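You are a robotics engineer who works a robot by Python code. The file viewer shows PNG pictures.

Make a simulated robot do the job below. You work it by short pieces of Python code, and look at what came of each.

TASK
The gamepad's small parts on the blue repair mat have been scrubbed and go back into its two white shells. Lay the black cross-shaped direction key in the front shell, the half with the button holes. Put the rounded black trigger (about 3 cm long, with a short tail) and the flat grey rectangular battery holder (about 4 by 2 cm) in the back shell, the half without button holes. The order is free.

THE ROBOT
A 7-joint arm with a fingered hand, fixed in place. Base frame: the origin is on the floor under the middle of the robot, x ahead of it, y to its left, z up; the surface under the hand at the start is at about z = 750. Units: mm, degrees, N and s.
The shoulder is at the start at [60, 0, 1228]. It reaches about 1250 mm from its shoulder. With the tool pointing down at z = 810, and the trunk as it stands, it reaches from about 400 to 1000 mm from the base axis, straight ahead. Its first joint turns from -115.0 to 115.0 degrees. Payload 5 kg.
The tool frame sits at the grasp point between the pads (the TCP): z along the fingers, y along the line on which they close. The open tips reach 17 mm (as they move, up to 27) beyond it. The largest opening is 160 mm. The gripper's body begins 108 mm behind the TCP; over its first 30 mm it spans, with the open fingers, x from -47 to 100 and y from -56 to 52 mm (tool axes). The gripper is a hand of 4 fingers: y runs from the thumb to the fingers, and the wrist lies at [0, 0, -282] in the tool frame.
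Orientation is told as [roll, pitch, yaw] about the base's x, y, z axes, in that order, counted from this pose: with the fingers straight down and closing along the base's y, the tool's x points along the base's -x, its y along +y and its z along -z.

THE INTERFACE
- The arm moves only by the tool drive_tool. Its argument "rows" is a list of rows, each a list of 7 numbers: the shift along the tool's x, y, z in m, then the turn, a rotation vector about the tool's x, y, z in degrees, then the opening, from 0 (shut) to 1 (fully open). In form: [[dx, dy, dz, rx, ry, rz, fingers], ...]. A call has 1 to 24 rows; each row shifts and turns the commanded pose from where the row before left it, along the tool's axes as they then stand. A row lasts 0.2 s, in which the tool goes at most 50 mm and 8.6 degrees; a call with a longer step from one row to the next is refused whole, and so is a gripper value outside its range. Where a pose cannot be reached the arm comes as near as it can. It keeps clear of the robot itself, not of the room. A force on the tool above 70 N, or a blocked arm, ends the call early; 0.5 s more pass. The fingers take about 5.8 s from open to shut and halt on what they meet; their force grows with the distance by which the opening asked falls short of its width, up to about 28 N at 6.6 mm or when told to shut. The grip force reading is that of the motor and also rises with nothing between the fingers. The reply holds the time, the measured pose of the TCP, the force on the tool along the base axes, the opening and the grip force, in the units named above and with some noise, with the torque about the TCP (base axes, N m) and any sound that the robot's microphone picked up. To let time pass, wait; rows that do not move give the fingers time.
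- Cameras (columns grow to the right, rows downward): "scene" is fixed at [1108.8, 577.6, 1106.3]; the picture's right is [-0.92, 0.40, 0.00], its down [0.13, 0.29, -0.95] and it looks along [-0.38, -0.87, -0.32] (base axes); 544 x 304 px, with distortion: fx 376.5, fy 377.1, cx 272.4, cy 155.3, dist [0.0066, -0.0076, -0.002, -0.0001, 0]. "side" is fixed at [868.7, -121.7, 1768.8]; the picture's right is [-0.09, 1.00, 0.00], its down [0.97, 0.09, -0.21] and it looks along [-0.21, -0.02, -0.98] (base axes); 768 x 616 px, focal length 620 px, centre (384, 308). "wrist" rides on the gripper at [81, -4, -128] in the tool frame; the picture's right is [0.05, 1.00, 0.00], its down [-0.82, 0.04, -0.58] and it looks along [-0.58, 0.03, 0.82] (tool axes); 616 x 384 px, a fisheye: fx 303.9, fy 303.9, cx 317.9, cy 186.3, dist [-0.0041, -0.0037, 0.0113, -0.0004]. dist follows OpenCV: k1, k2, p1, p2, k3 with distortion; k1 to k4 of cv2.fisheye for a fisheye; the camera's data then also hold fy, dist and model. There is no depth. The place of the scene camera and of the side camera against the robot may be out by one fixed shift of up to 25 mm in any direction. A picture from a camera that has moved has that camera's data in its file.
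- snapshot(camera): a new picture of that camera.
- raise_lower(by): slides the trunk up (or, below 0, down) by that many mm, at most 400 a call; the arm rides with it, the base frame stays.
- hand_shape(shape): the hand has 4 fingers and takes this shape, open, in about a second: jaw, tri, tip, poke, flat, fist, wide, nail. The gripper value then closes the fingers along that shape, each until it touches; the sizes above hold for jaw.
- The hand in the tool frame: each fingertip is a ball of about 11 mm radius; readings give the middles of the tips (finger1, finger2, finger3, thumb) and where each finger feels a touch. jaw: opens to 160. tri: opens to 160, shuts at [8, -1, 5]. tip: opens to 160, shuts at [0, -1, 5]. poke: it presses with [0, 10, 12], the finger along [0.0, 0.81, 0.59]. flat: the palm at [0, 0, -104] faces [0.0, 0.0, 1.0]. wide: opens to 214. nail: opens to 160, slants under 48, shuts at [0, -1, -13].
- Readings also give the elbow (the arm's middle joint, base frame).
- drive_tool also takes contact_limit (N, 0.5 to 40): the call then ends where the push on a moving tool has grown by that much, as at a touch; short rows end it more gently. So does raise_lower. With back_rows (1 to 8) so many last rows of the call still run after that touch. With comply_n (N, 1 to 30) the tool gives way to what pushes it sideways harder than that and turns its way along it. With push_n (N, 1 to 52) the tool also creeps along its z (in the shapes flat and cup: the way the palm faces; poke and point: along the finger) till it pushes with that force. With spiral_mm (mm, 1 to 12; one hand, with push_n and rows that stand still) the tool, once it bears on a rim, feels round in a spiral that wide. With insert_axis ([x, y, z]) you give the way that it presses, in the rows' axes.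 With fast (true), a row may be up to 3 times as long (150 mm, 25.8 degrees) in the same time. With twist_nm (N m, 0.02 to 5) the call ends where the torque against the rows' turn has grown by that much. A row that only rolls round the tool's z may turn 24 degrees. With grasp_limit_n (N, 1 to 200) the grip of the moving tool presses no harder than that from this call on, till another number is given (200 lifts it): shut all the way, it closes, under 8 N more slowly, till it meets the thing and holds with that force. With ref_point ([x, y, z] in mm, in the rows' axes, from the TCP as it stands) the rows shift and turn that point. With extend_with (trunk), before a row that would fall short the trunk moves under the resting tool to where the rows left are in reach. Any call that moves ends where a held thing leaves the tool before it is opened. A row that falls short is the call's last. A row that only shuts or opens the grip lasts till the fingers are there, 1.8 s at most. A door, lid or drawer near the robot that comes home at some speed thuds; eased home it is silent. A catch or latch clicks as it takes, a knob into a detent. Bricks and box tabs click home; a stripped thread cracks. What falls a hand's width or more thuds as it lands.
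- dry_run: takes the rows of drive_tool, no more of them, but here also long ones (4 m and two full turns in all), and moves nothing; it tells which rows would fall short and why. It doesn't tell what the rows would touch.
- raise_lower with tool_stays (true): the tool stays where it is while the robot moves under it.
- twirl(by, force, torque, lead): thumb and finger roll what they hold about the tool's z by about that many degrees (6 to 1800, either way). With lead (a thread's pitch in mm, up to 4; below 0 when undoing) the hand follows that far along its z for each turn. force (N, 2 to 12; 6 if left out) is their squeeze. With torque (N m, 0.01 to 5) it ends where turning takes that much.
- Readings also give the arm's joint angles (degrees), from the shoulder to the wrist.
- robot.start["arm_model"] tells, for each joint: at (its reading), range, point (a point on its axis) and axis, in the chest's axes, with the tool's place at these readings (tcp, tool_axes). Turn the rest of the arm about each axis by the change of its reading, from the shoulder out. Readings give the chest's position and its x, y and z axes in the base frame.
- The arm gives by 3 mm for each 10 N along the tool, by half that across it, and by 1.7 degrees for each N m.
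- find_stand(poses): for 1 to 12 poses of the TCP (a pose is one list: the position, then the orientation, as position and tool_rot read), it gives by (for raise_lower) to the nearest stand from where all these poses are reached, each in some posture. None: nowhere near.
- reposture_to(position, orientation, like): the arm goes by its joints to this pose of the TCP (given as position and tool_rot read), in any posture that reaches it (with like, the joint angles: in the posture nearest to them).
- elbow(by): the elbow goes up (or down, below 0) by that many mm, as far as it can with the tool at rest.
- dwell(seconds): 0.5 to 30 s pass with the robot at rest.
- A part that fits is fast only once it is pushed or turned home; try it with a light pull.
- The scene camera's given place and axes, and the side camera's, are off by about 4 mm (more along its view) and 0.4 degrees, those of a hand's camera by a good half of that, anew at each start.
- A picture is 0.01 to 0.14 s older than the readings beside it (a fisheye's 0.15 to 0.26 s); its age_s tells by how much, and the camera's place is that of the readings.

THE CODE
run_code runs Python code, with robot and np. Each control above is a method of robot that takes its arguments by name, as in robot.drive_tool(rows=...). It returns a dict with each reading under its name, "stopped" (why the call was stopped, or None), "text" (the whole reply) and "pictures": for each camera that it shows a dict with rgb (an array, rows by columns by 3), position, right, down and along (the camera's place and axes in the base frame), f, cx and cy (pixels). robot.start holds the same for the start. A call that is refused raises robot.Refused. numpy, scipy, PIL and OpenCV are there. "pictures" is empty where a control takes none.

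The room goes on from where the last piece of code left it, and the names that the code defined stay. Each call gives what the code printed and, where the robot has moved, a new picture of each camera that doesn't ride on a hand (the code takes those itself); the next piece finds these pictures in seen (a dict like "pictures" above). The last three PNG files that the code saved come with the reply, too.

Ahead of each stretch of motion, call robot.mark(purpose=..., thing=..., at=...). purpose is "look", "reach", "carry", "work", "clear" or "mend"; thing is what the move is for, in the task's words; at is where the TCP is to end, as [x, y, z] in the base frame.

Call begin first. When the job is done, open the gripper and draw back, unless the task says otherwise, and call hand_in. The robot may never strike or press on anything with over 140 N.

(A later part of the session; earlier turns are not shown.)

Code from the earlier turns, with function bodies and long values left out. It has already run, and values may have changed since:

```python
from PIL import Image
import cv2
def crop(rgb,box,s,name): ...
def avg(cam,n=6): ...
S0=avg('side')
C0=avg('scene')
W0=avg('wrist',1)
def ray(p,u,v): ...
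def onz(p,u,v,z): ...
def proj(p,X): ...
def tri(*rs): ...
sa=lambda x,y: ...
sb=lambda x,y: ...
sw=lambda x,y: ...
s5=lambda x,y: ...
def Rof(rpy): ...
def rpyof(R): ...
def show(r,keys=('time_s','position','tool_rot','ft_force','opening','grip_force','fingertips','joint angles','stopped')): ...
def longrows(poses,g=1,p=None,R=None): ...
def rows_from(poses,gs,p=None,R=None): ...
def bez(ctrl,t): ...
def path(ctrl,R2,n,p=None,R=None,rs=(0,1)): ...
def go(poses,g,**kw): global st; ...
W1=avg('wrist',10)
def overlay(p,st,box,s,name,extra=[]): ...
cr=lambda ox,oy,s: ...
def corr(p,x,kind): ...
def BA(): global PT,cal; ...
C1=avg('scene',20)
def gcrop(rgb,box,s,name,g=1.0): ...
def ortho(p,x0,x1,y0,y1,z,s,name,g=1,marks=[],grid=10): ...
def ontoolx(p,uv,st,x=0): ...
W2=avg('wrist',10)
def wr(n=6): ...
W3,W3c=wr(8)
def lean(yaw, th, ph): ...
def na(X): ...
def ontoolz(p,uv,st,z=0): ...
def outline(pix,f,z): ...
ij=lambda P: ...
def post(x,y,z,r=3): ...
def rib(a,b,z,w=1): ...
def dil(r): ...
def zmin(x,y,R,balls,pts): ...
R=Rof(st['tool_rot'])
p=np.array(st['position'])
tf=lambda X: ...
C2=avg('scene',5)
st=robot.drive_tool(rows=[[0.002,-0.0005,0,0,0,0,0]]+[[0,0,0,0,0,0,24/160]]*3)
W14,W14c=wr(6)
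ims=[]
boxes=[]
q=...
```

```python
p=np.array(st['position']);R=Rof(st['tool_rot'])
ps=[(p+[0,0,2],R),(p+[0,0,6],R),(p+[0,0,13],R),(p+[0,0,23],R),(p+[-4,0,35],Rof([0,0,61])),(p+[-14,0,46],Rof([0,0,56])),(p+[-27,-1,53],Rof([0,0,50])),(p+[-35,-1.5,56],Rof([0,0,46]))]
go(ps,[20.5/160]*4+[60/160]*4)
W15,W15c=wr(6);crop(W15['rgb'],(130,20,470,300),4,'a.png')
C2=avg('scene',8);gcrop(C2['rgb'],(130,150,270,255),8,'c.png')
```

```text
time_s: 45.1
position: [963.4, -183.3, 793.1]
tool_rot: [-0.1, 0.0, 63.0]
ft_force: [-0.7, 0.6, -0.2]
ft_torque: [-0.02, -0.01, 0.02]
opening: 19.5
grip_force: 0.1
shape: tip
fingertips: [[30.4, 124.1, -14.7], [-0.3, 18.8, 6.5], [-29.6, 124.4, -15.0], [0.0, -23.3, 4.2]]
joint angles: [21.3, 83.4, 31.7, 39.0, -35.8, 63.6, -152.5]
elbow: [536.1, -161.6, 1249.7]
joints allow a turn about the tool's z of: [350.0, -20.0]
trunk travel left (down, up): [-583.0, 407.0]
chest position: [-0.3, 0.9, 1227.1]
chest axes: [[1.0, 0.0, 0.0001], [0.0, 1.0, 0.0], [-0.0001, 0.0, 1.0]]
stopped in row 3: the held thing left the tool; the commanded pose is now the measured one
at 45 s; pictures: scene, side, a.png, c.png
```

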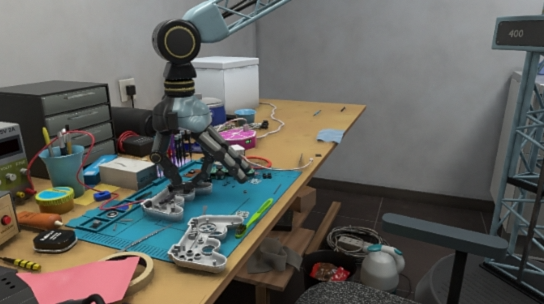

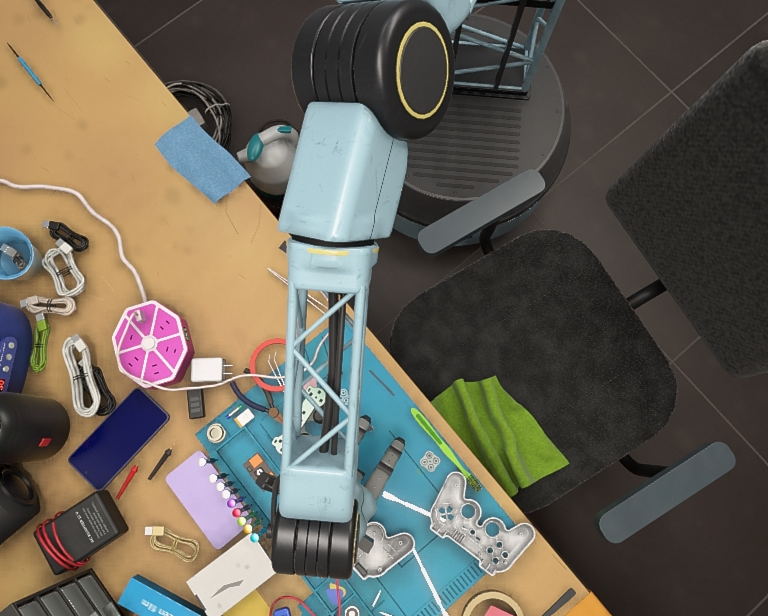

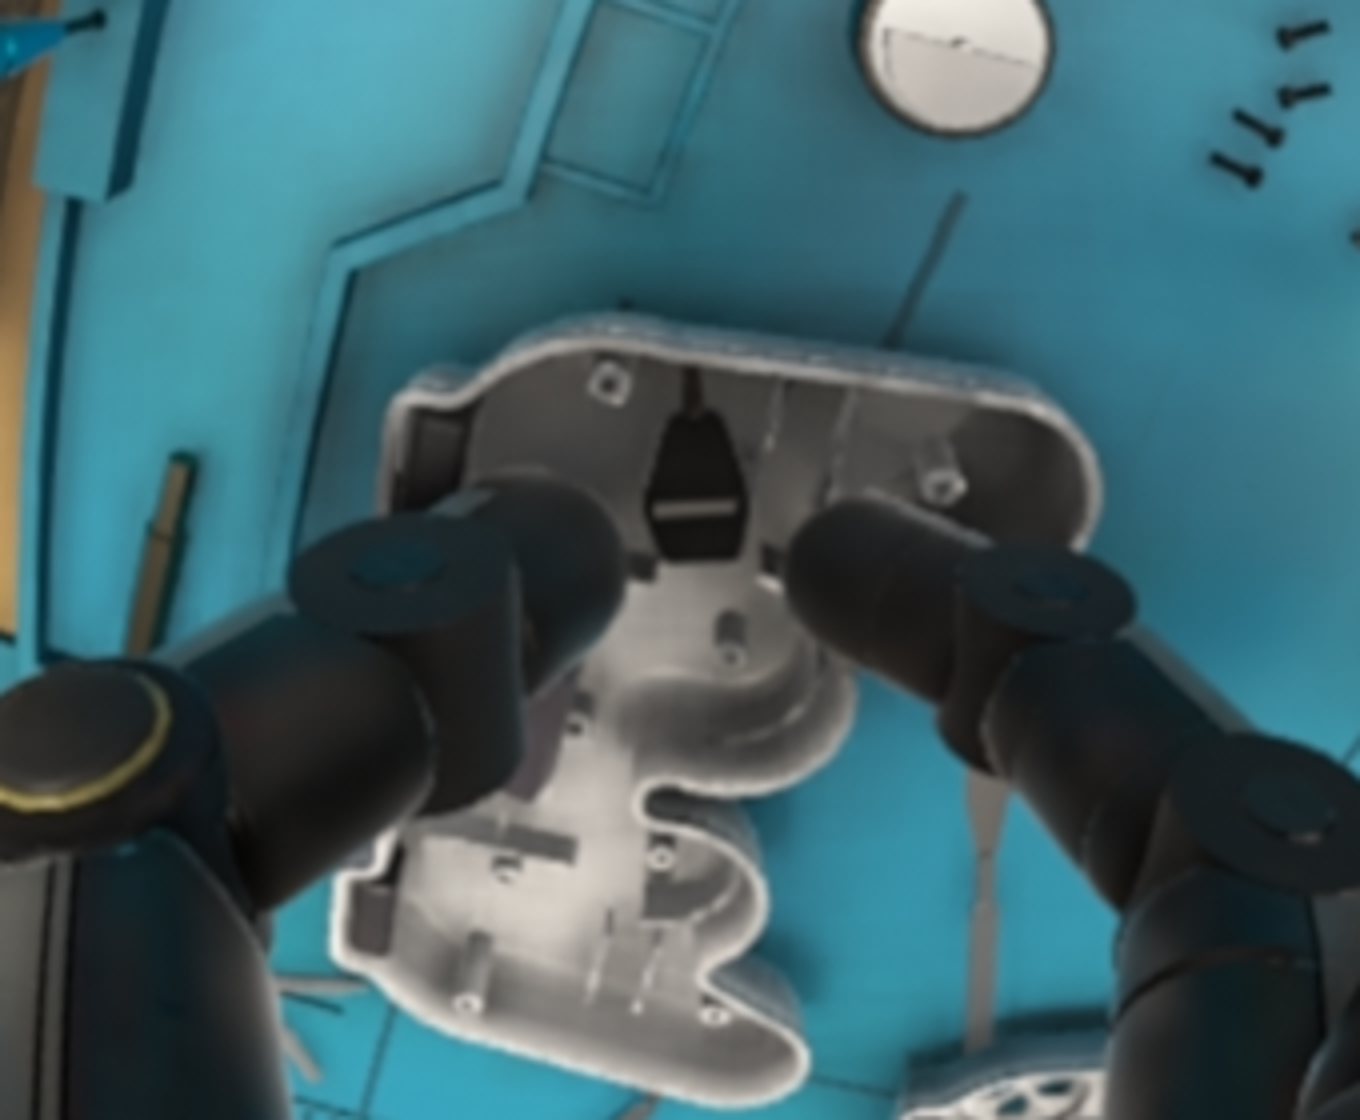

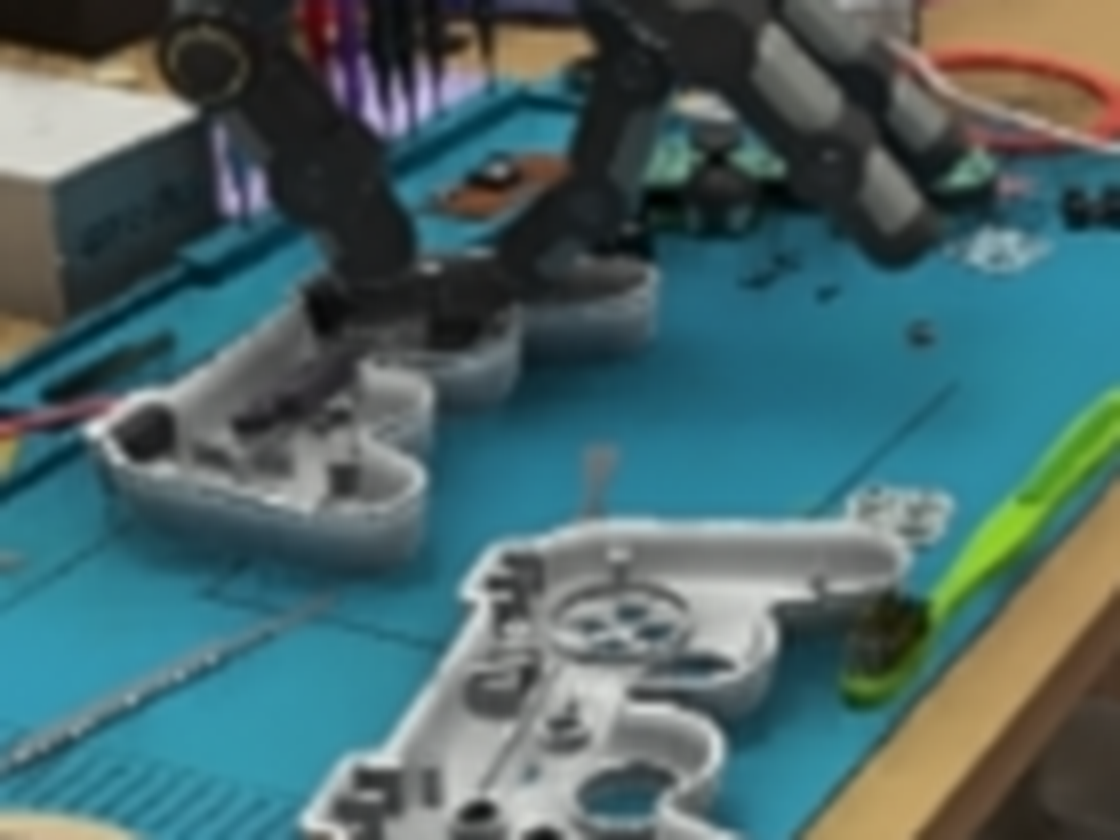

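```python
robot.mark(purpose="reach",thing="black cross-shaped direction key",at=[765,-210.5,753])
go(path([[963,-183,822],[930,-185,838]],Rof([0,0,46]),6,rs=(.15,1)),60/160)
st=robot.hand_shape(shape="nail");show(st)
ps=path([[800,-205,875],[765,-210.8,800]],Rof([0,0,-57]),22,rs=(0,.93))
d=robot.dry_run(rows=rows_from(ps,[.2]*22))['text'];print(d)
if d.startswith('every'):
    go(ps,30/160)
    st16=dict(st);W16,W16c=wr(8);overlay(W16c,st,(150,50,490,330),4,'a.png',extra=[PT[k] for k in('pad2','grid','btn','pcb','bar')])
    R=Rof(st['tool_rot']);tips=[np.array(st['position'])+R@np.array(f) for f in st['fingertips']];print(tips)
    ortho(W16c,705,830,-270,-160,757,8,'b.png',.8,marks=[(t[0],t[1],11) for t in tips])
    S2=avg('side',8);gcrop(S2['rgb'],(305,460,425,585),8,'c.png',1.2)
```

```text
time_s: 46.7
position: [930.5, -185.4, 837.5]
tool_rot: [0.0, 0.3, 46.0]
ft_force: [1.0, 0.1, 0.5]
ft_torque: [0.02, -0.01, 0.03]
opening: 59.2
grip_force: 0.1
shape: tip
fingertips: [[30.0, 124.9, -15.3], [-0.4, 39.8, 6.2], [-29.7, 125.2, -14.6], [0.2, -41.5, 4.4]]
joint angles: [24.1, 74.3, 28.8, 53.4, -32.9, 59.1, -133.2]
elbow: [518.5, -179.6, 1324.4]
joints allow a turn about the tool's z of: [340.0, -40.0]
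trunk travel left (down, up): [-583.0, 407.0]
chest position: [0.0, 0.7, 1227.0]
chest axes: [[1.0, 0.0, -0.0001], [0.0, 1.0, 0.0001], [0.0001, -0.0001, 1.0]]
{'time_s': 47.6, 'position': [930.5, -185.8, 837.5], 'tool_rot': [0.0, 0.3, 46.0], 'ft_force': [-0.3, 0.0, 0.6], 'opening': 159.8, 'grip_force': 0.0, 'fingertips': [[30.0, 124.9, -15.3], [0.0, 89.5, 6.6], [-29.7, 125.2, -14.6], [0.2, -89.0, 5.3]], 'joint angles': [24.1, 74.3, 28.8, 53.5, -32.9, 59.0, -133.1], 'stopped': None}
every row is in reach
fingertips at the last pose, as now bent (base frame): [[853.0, -116.0, 816.0], [839.0, -161.0, 794.0], [886.0, -166.0, 816.0], [690.0, -258.0, 794.0]]
time_s: 52.3
position: [764.5, -210.0, 801.3]
tool_rot: [0.4, 0.1, -56.7]
ft_force: [0.6, 0.0, -0.7]
ft_torque: [-0.02, 0.03, -0.04]
opening: 31.1
grip_force: 0.0
shape: nail
fingertips: [[30.0, 124.9, -15.3], [-0.1, 25.7, -12.1], [-29.7, 125.2, -14.6], [0.4, -28.1, -14.7]]
joint angles: [20.5, 59.2, 5.5, 88.4, -8.0, 32.6, -44.2]
elbow: [483.4, -153.2, 1445.0]
joints allow a turn about the tool's z of: [260.0, -160.0]
trunk travel left (down, up): [-583.0, 407.0]
chest position: [-0.1, 0.8, 1227.1]
chest axes: [[1.0, 0.0, -0.0001], [0.0, 1.0, 0.0001], [0.0001, -0.0001, 1.0]]
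[array([ 852.3, -116.4,  817.5]), array([ 786. , -196. ,  813.6]), array([ 885.4, -166.2,  816.7]), array([ 740.7, -225.2,  815.8])]
at 52 s; pictures: scene, side, a.png, b.png, c.png
```

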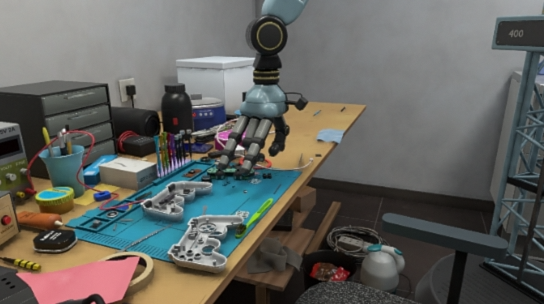

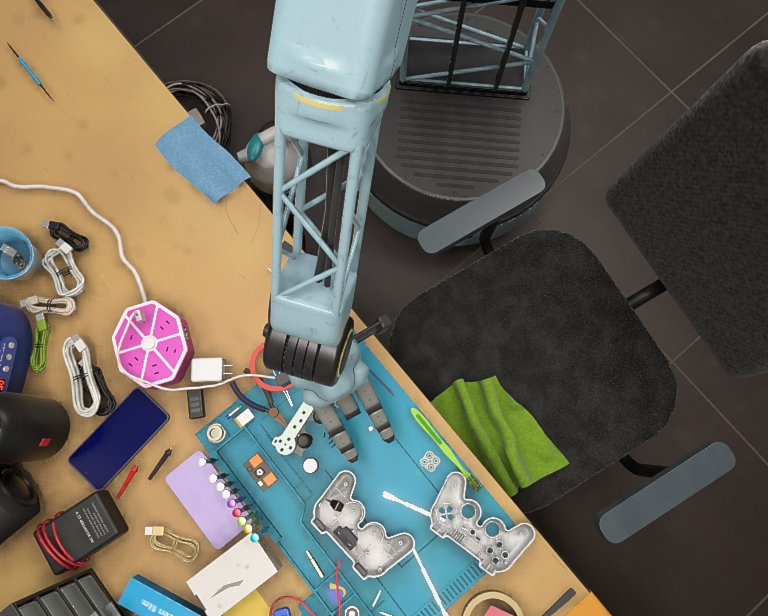

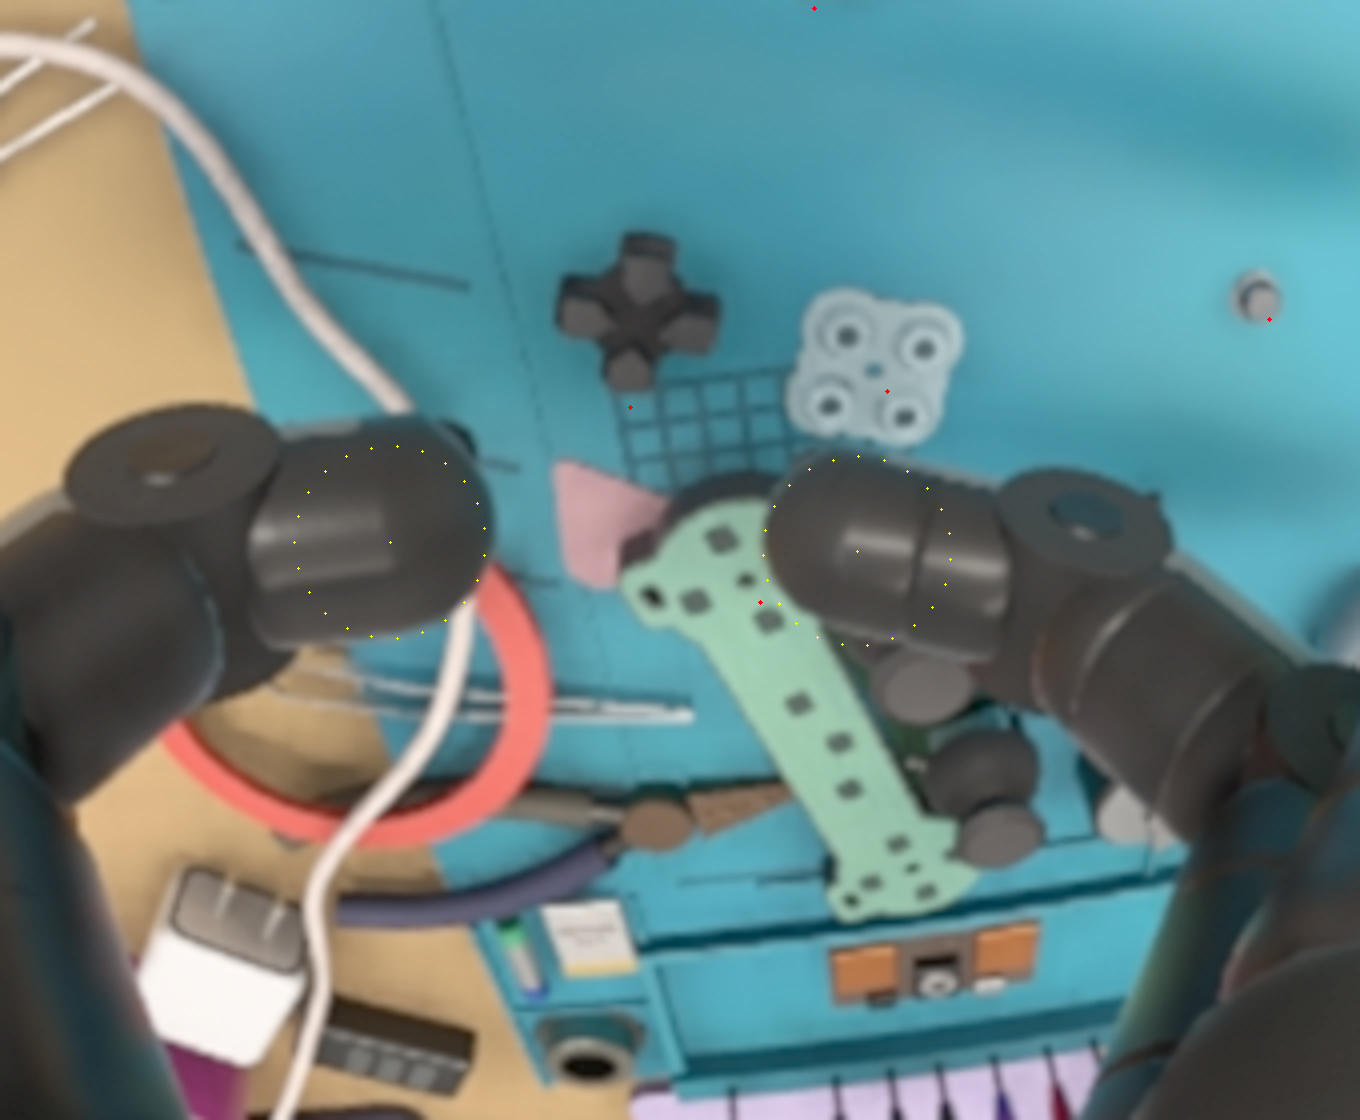

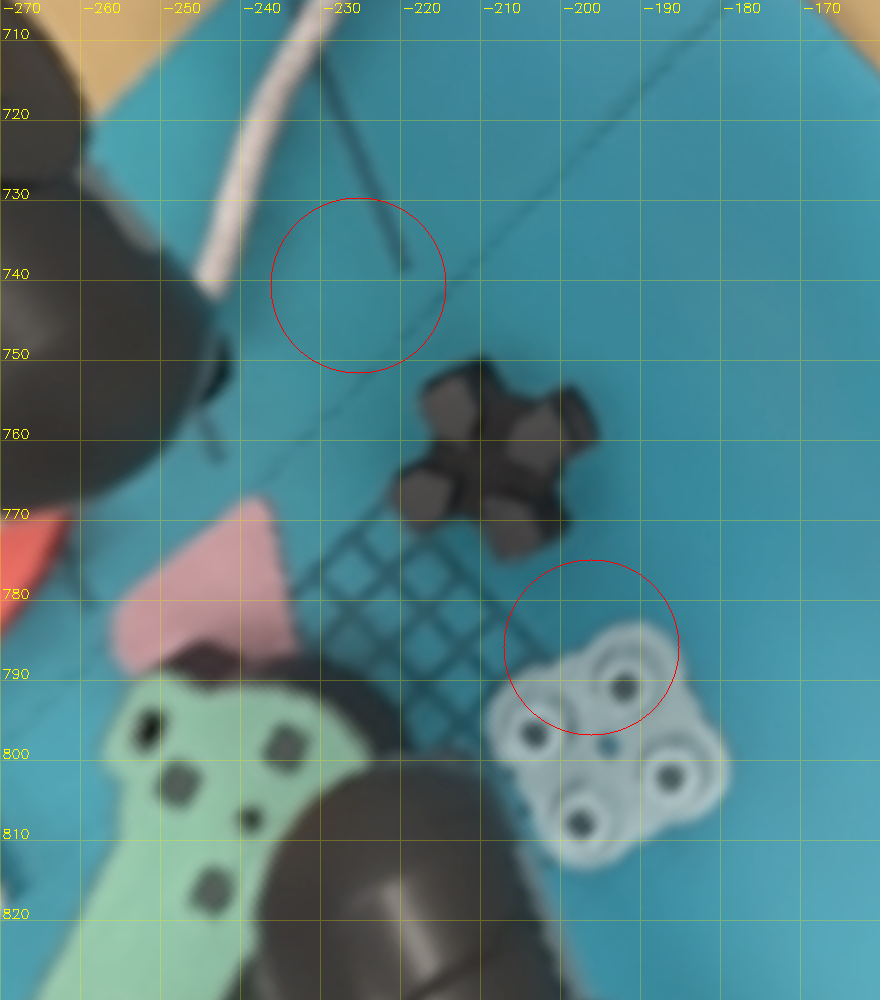

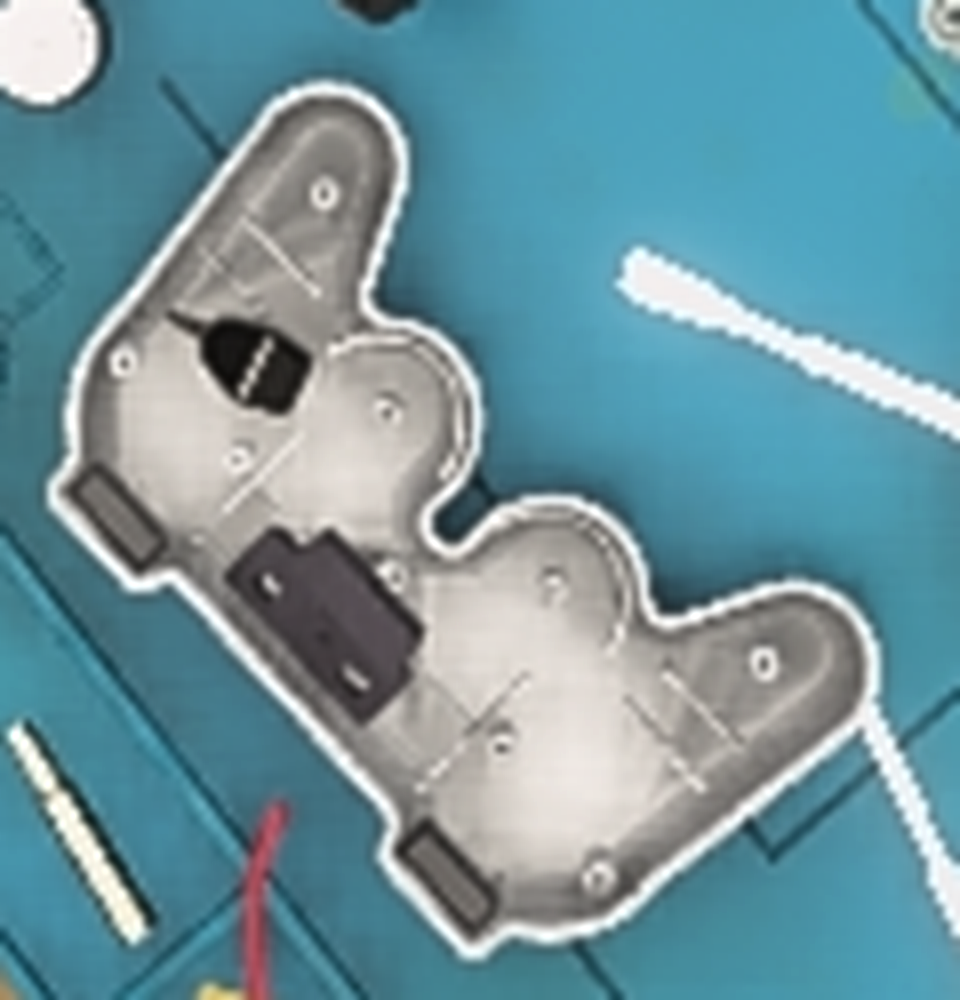

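```python
go(path([[760,-210.5,785],[759.8,-210.5,763]],Rof([0,0,-57.5]),7),30/160)
st17=dict(st);W17,W17c=wr(8);overlay(W17c,st,(170,90,450,270),5,'a.png')
R=Rof(st['tool_rot']);tips=[np.array(st['position'])+R@np.array(f) for f in st['fingertips']];print(tips)
ortho(W17c,705,830,-270,-160,757,8,'b.png',.7,marks=[(t[0],t[1],11) for t in tips])
```

```text
time_s: 54.0
position: [760.8, -209.3, 762.2]
tool_rot: [0.0, -0.2, -57.6]
ft_force: [0.5, -0.3, -0.1]
ft_torque: [-0.02, 0.04, -0.03]
opening: 31.1
grip_force: 0.1
shape: nail
fingertips: [[30.0, 124.9, -15.3], [-0.1, 25.7, -12.1], [-29.7, 125.2, -14.6], [0.4, -28.1, -14.7]]
joint angles: [19.7, 62.4, 4.5, 87.5, -8.1, 30.4, -42.9]
elbow: [495.7, -152.0, 1417.4]
joints allow a turn about the tool's z of: [260.0, -170.0]
trunk travel left (down, up): [-583.0, 407.0]
chest position: [-0.1, 0.8, 1227.1]
chest axes: [[1.0, 0.0, -0.0001], [0.0, 1.0, 0.0], [0.0001, 0.0, 1.0]]
[array([ 850.2, -117. ,  777.4]), array([ 782.5, -195.6,  774.3]), array([ 882.4, -167.2,  776.9]), array([ 736.8, -224. ,  776.9])]
at 54 s; pictures: scene, side, a.png, b.png
```

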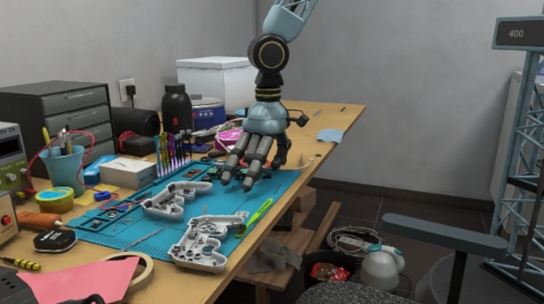

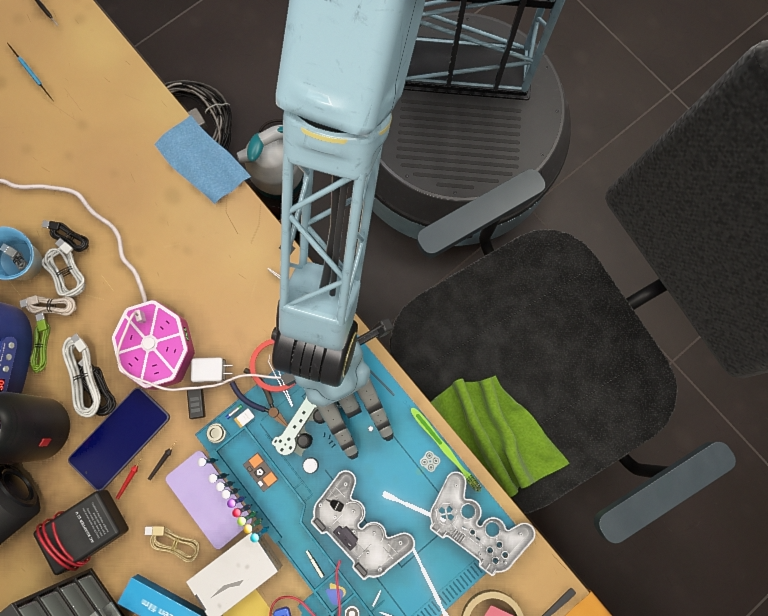

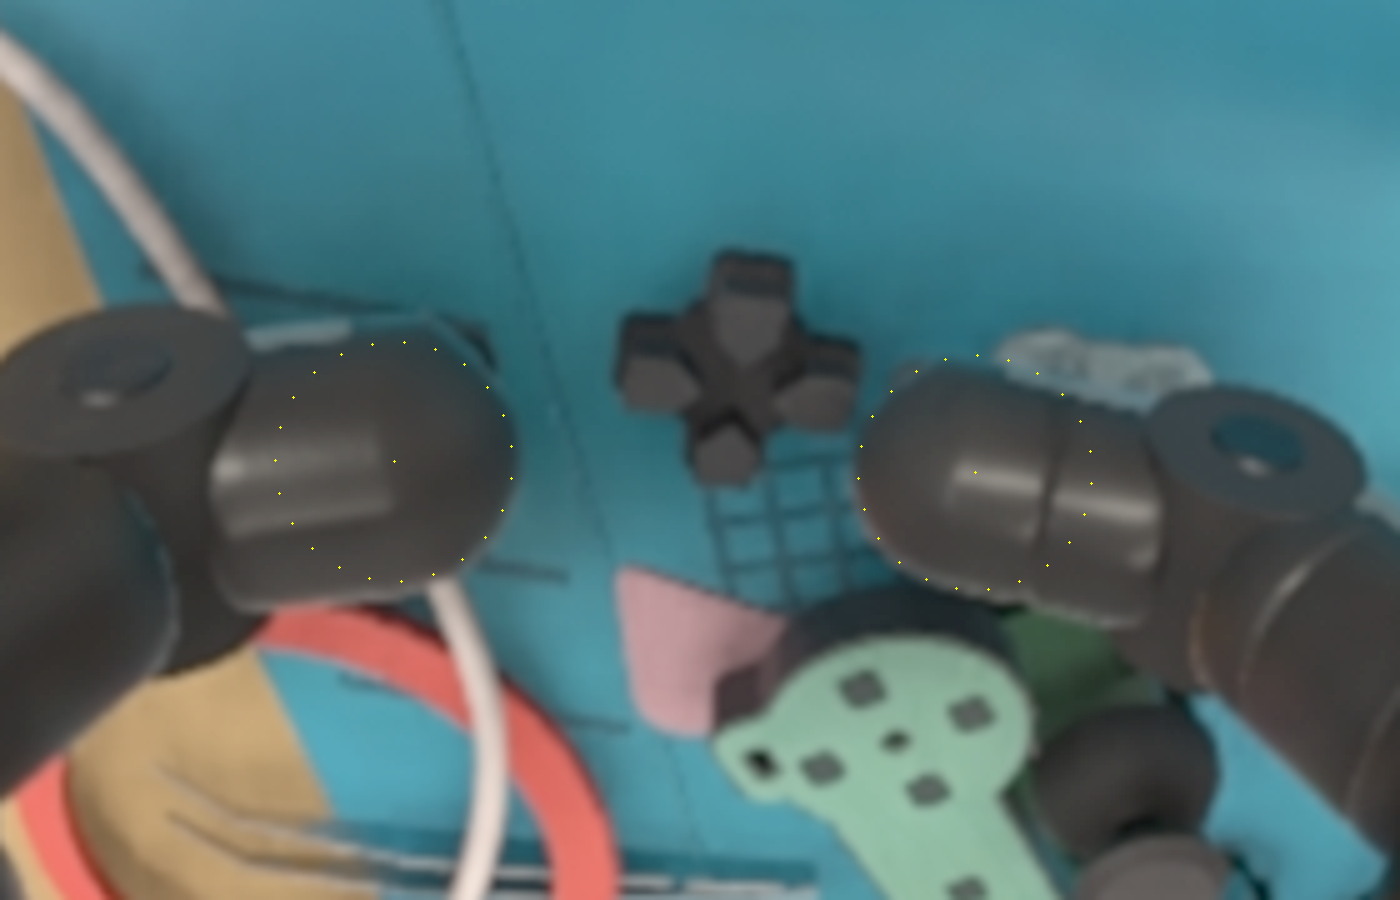

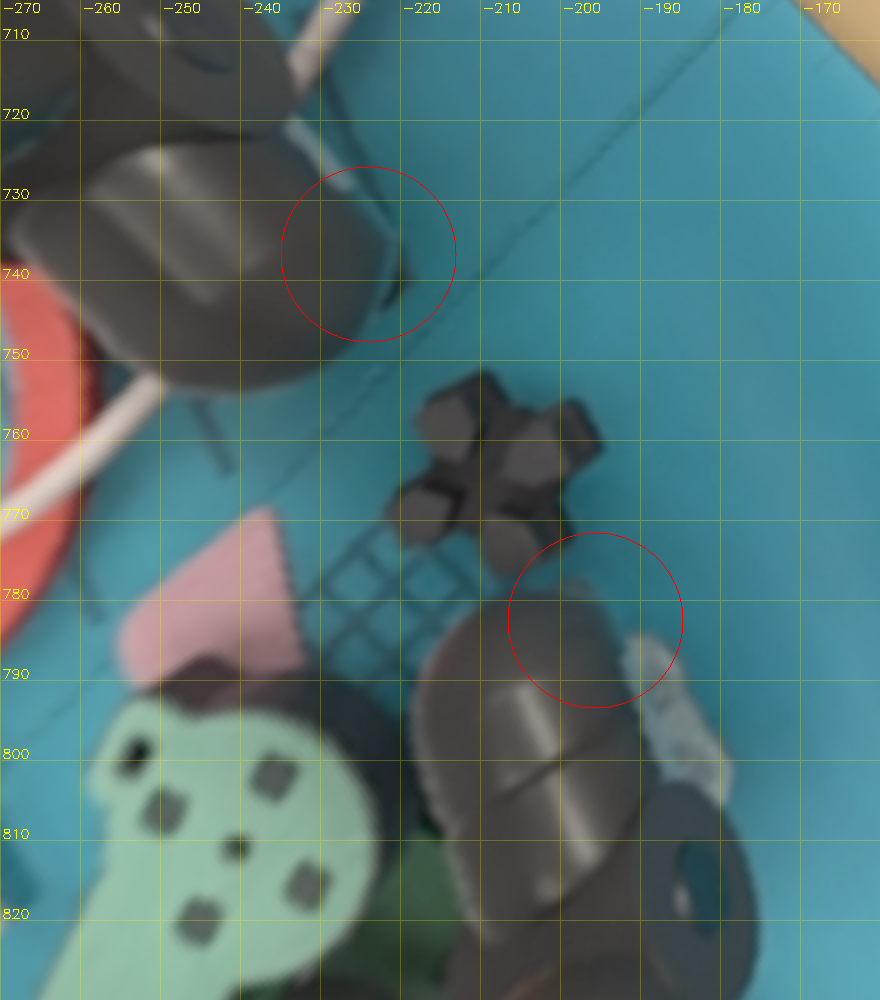

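```python
g=30/160
st=robot.drive_tool(rows=[[-0.0006,0.0005,0.002,0,0,0,g]]*2+[[0,0,0,0,0,0,g]]*5,push_n=3);print(st['text'])
W18,W18c=wr(6);overlay(W18c,st,(170,90,450,270),5,'a.png')
R=Rof(st['tool_rot']);tips=[np.array(st['position'])+R@np.array(f) for f in st['fingertips']];print(tips)
ortho(W18c,705,830,-270,-160,757,8,'b.png',.7,marks=[(t[0],t[1],11) for t in tips])
```

```text
time_s: 55.8
position: [762.6, -210.4, 752.0]
tool_rot: [0.1, -0.2, -57.6]
ft_force: [-0.7, 0.2, 2.9]
mean force: [-0.22, 0.21, 0.93]
ft_torque: [0.08, -0.06, 0.03]
opening: 31.8
grip_force: 0.2
shape: nail
fingertips: [[30.0, 124.9, -15.3], [0.0, 25.1, -11.6], [-29.7, 125.2, -14.6], [0.4, -28.1, -14.7]]
touch: [-, [-1.4, 32.7, -4.1], -, -]
joint angles: [19.8, 63.5, 4.5, 86.8, -8.2, 29.9, -43.0]
elbow: [499.6, -154.9, 1409.2]
joints allow a turn about the tool's z of: [260.0, -160.0]
trunk travel left (down, up): [-583.0, 407.0]
chest position: [-0.2, 0.9, 1227.1]
chest axes: [[1.0, 0.0, 0.0], [0.0, 1.0, 0.0], [0.0, 0.0, 1.0]]
[array([ 851.9, -118.1,  767.4]), array([ 783.8, -196.9,  763.6]), array([ 884.2, -168.4,  766.9]), array([ 738.6, -225.1,  766.6])]
at 56 s; pictures: scene, side, a.png, b.png
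```

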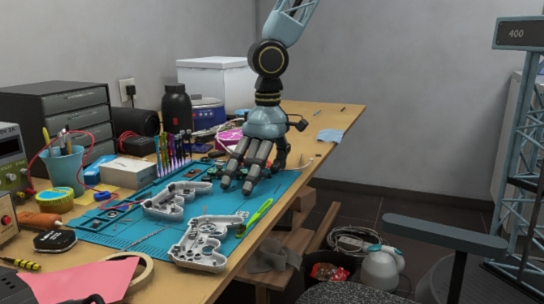

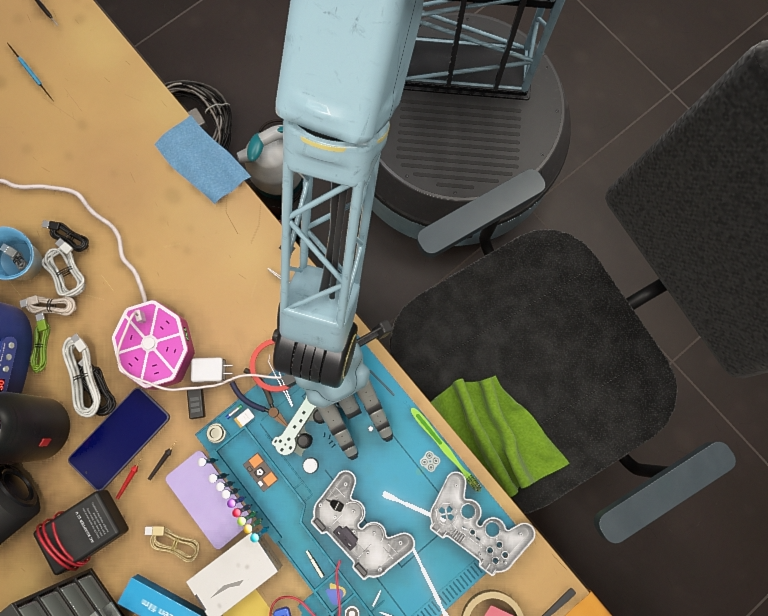

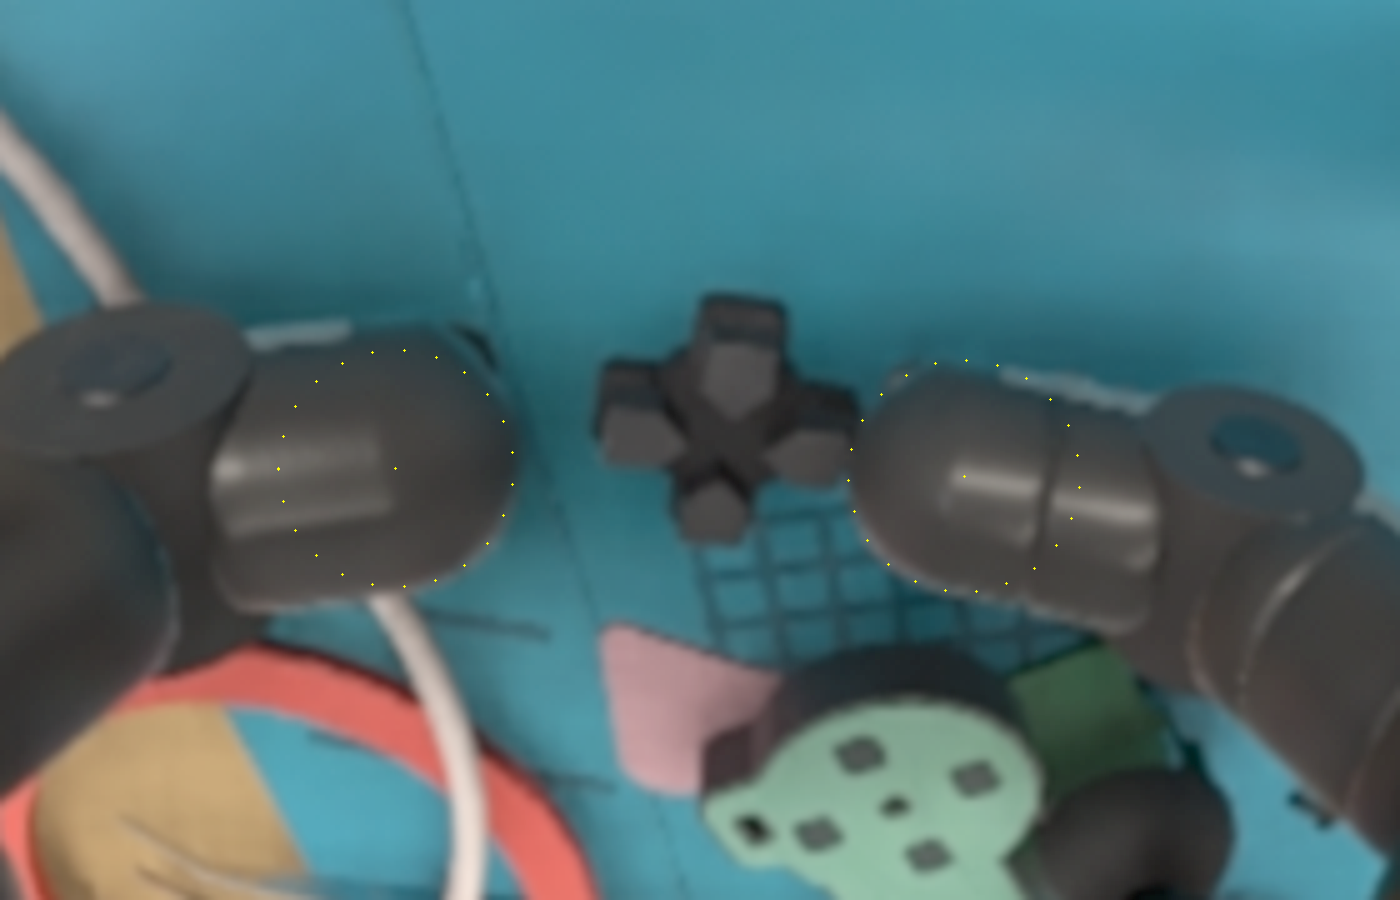

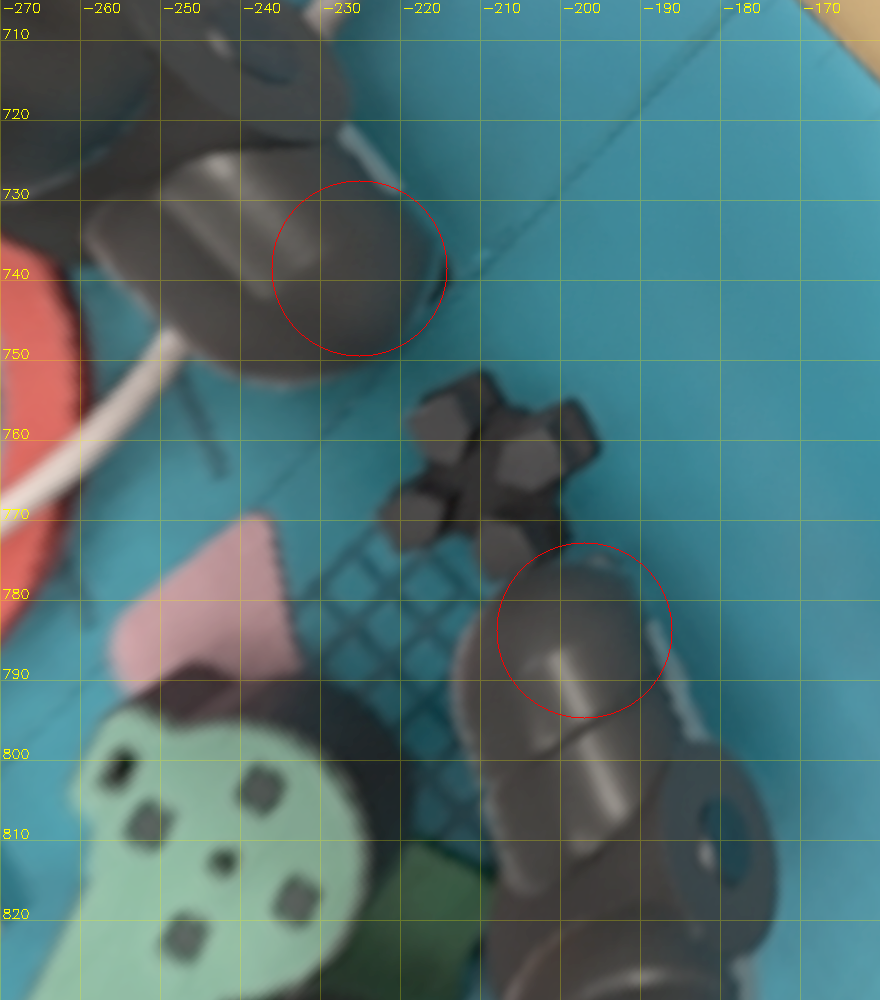

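```python
st=robot.drive_tool(rows=[[0,0,0,0,0,0,0]]*2,push_n=2,grasp_limit_n=5);print(st['text'])
W19,W19c=wr(6);overlay(W19c,st,(170,90,450,270),5,'a.png')
C2=avg('scene',5);gcrop(C2['rgb'],(190,130,310,220),9,'c.png')
```

```text
time_s: 57.4
position: [763.5, -210.9, 753.3]
tool_rot: [0.6, -0.2, -57.8]
ft_force: [2.0, 2.2, 3.6]
mean force: [1.16, 0.6, 1.73]
ft_torque: [0.23, -0.4, -0.03]
opening: 18.9
grip_force: 4.7
shape: nail
fingertips: [[29.6, 115.9, -8.2], [0.0, 19.1, -12.6], [-30.0, 115.3, -7.2], [0.5, -23.3, -13.6]]
touch: [[30.0, 116.0, 1.2], [2.2, 11.2, -6.0], [-28.9, 115.1, 2.1], [-1.8, -14.4, -5.8]]
joint angles: [20.1, 63.4, 4.8, 87.0, -8.1, 29.5, -43.2]
elbow: [498.8, -156.9, 1413.1]
joints allow a turn about the tool's z of: [260.0, -160.0]
trunk travel left (down, up): [-583.0, 407.0]
chest position: [-0.2, 1.0, 1227.1]
chest axes: [[1.0, 0.0001, 0.0], [-0.0001, 1.0, -0.0001], [0.0, 0.0001, 1.0]]
at 57 s; pictures: scene, side, a.png, c.png
```

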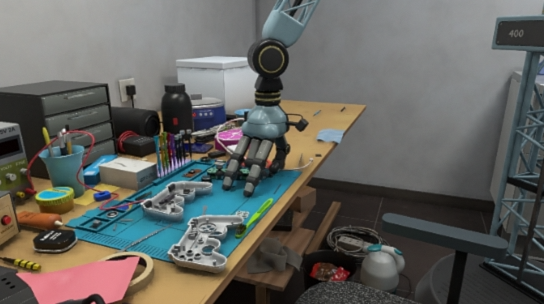

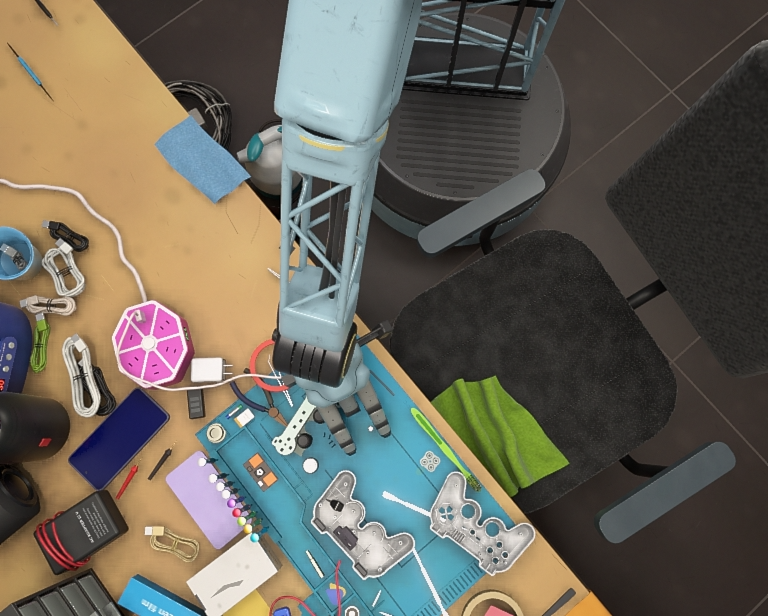

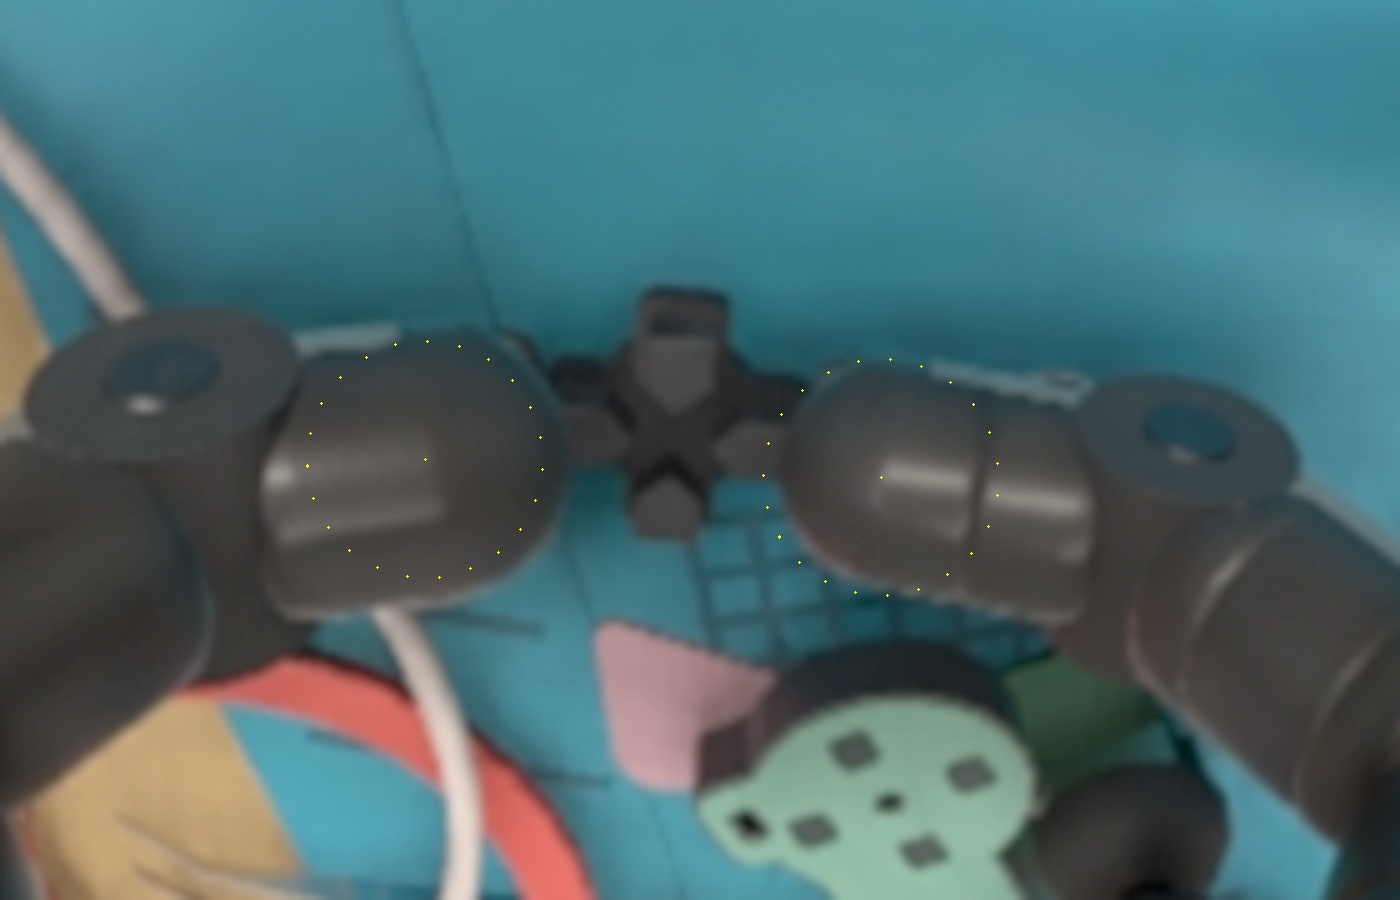

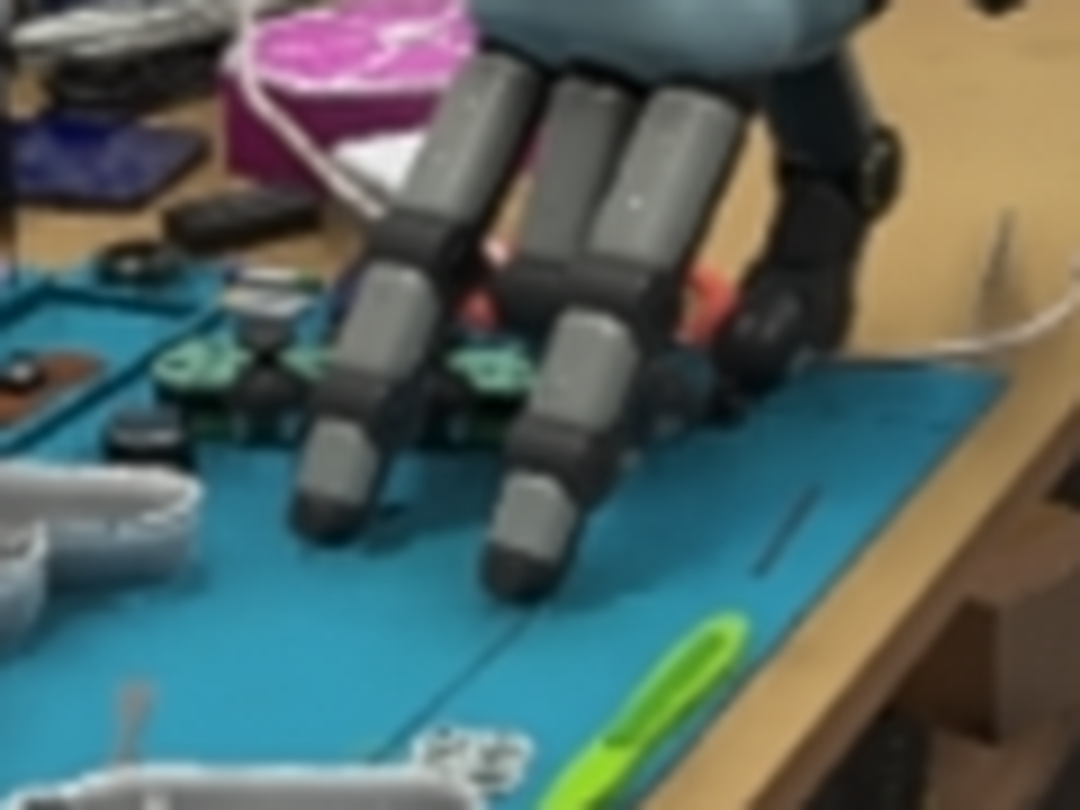

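```python
robot.mark(purpose="carry",thing="black cross-shaped direction key",at=[962,-15,768])
st=robot.drive_tool(rows=[[0,0,-0.008,0,0,0,0]]*5);print(st['text'])
st20=dict(st);W20,W20c=wr(6);overlay(W20c,st,(170,60,500,270),4,'a.png')
C2=avg('scene',5);gcrop(C2['rgb'],(190,120,310,210),9,'c.png')
```

```text
time_s: 58.9
position: [761.8, -211.2, 792.3]
tool_rot: [-0.2, 0.2, -57.7]
ft_force: [0.0, -0.3, 0.3]
ft_torque: [-0.02, 0.0, -0.02]
opening: 18.8
grip_force: 4.8
shape: nail
fingertips: [[30.3, 100.3, 0.5], [0.0, 19.1, -12.6], [-29.9, 101.3, 2.3], [0.5, -23.3, -13.6]]
touch: [-, [2.6, 10.6, -5.6], -, [-2.3, -14.3, -5.7]]
joint angles: [20.0, 60.0, 4.9, 88.2, -8.0, 32.3, -43.0]
elbow: [487.2, -154.1, 1441.4]
joints allow a turn about the tool's z of: [260.0, -160.0]
trunk travel left (down, up): [-583.0, 407.0]
chest position: [0.1, 0.8, 1227.0]
chest axes: [[1.0, 0.0, -0.0003], [0.0, 1.0, 0.0001], [0.0003, -0.0001, 1.0]]
at 59 s; pictures: scene, side, a.png, c.png
```

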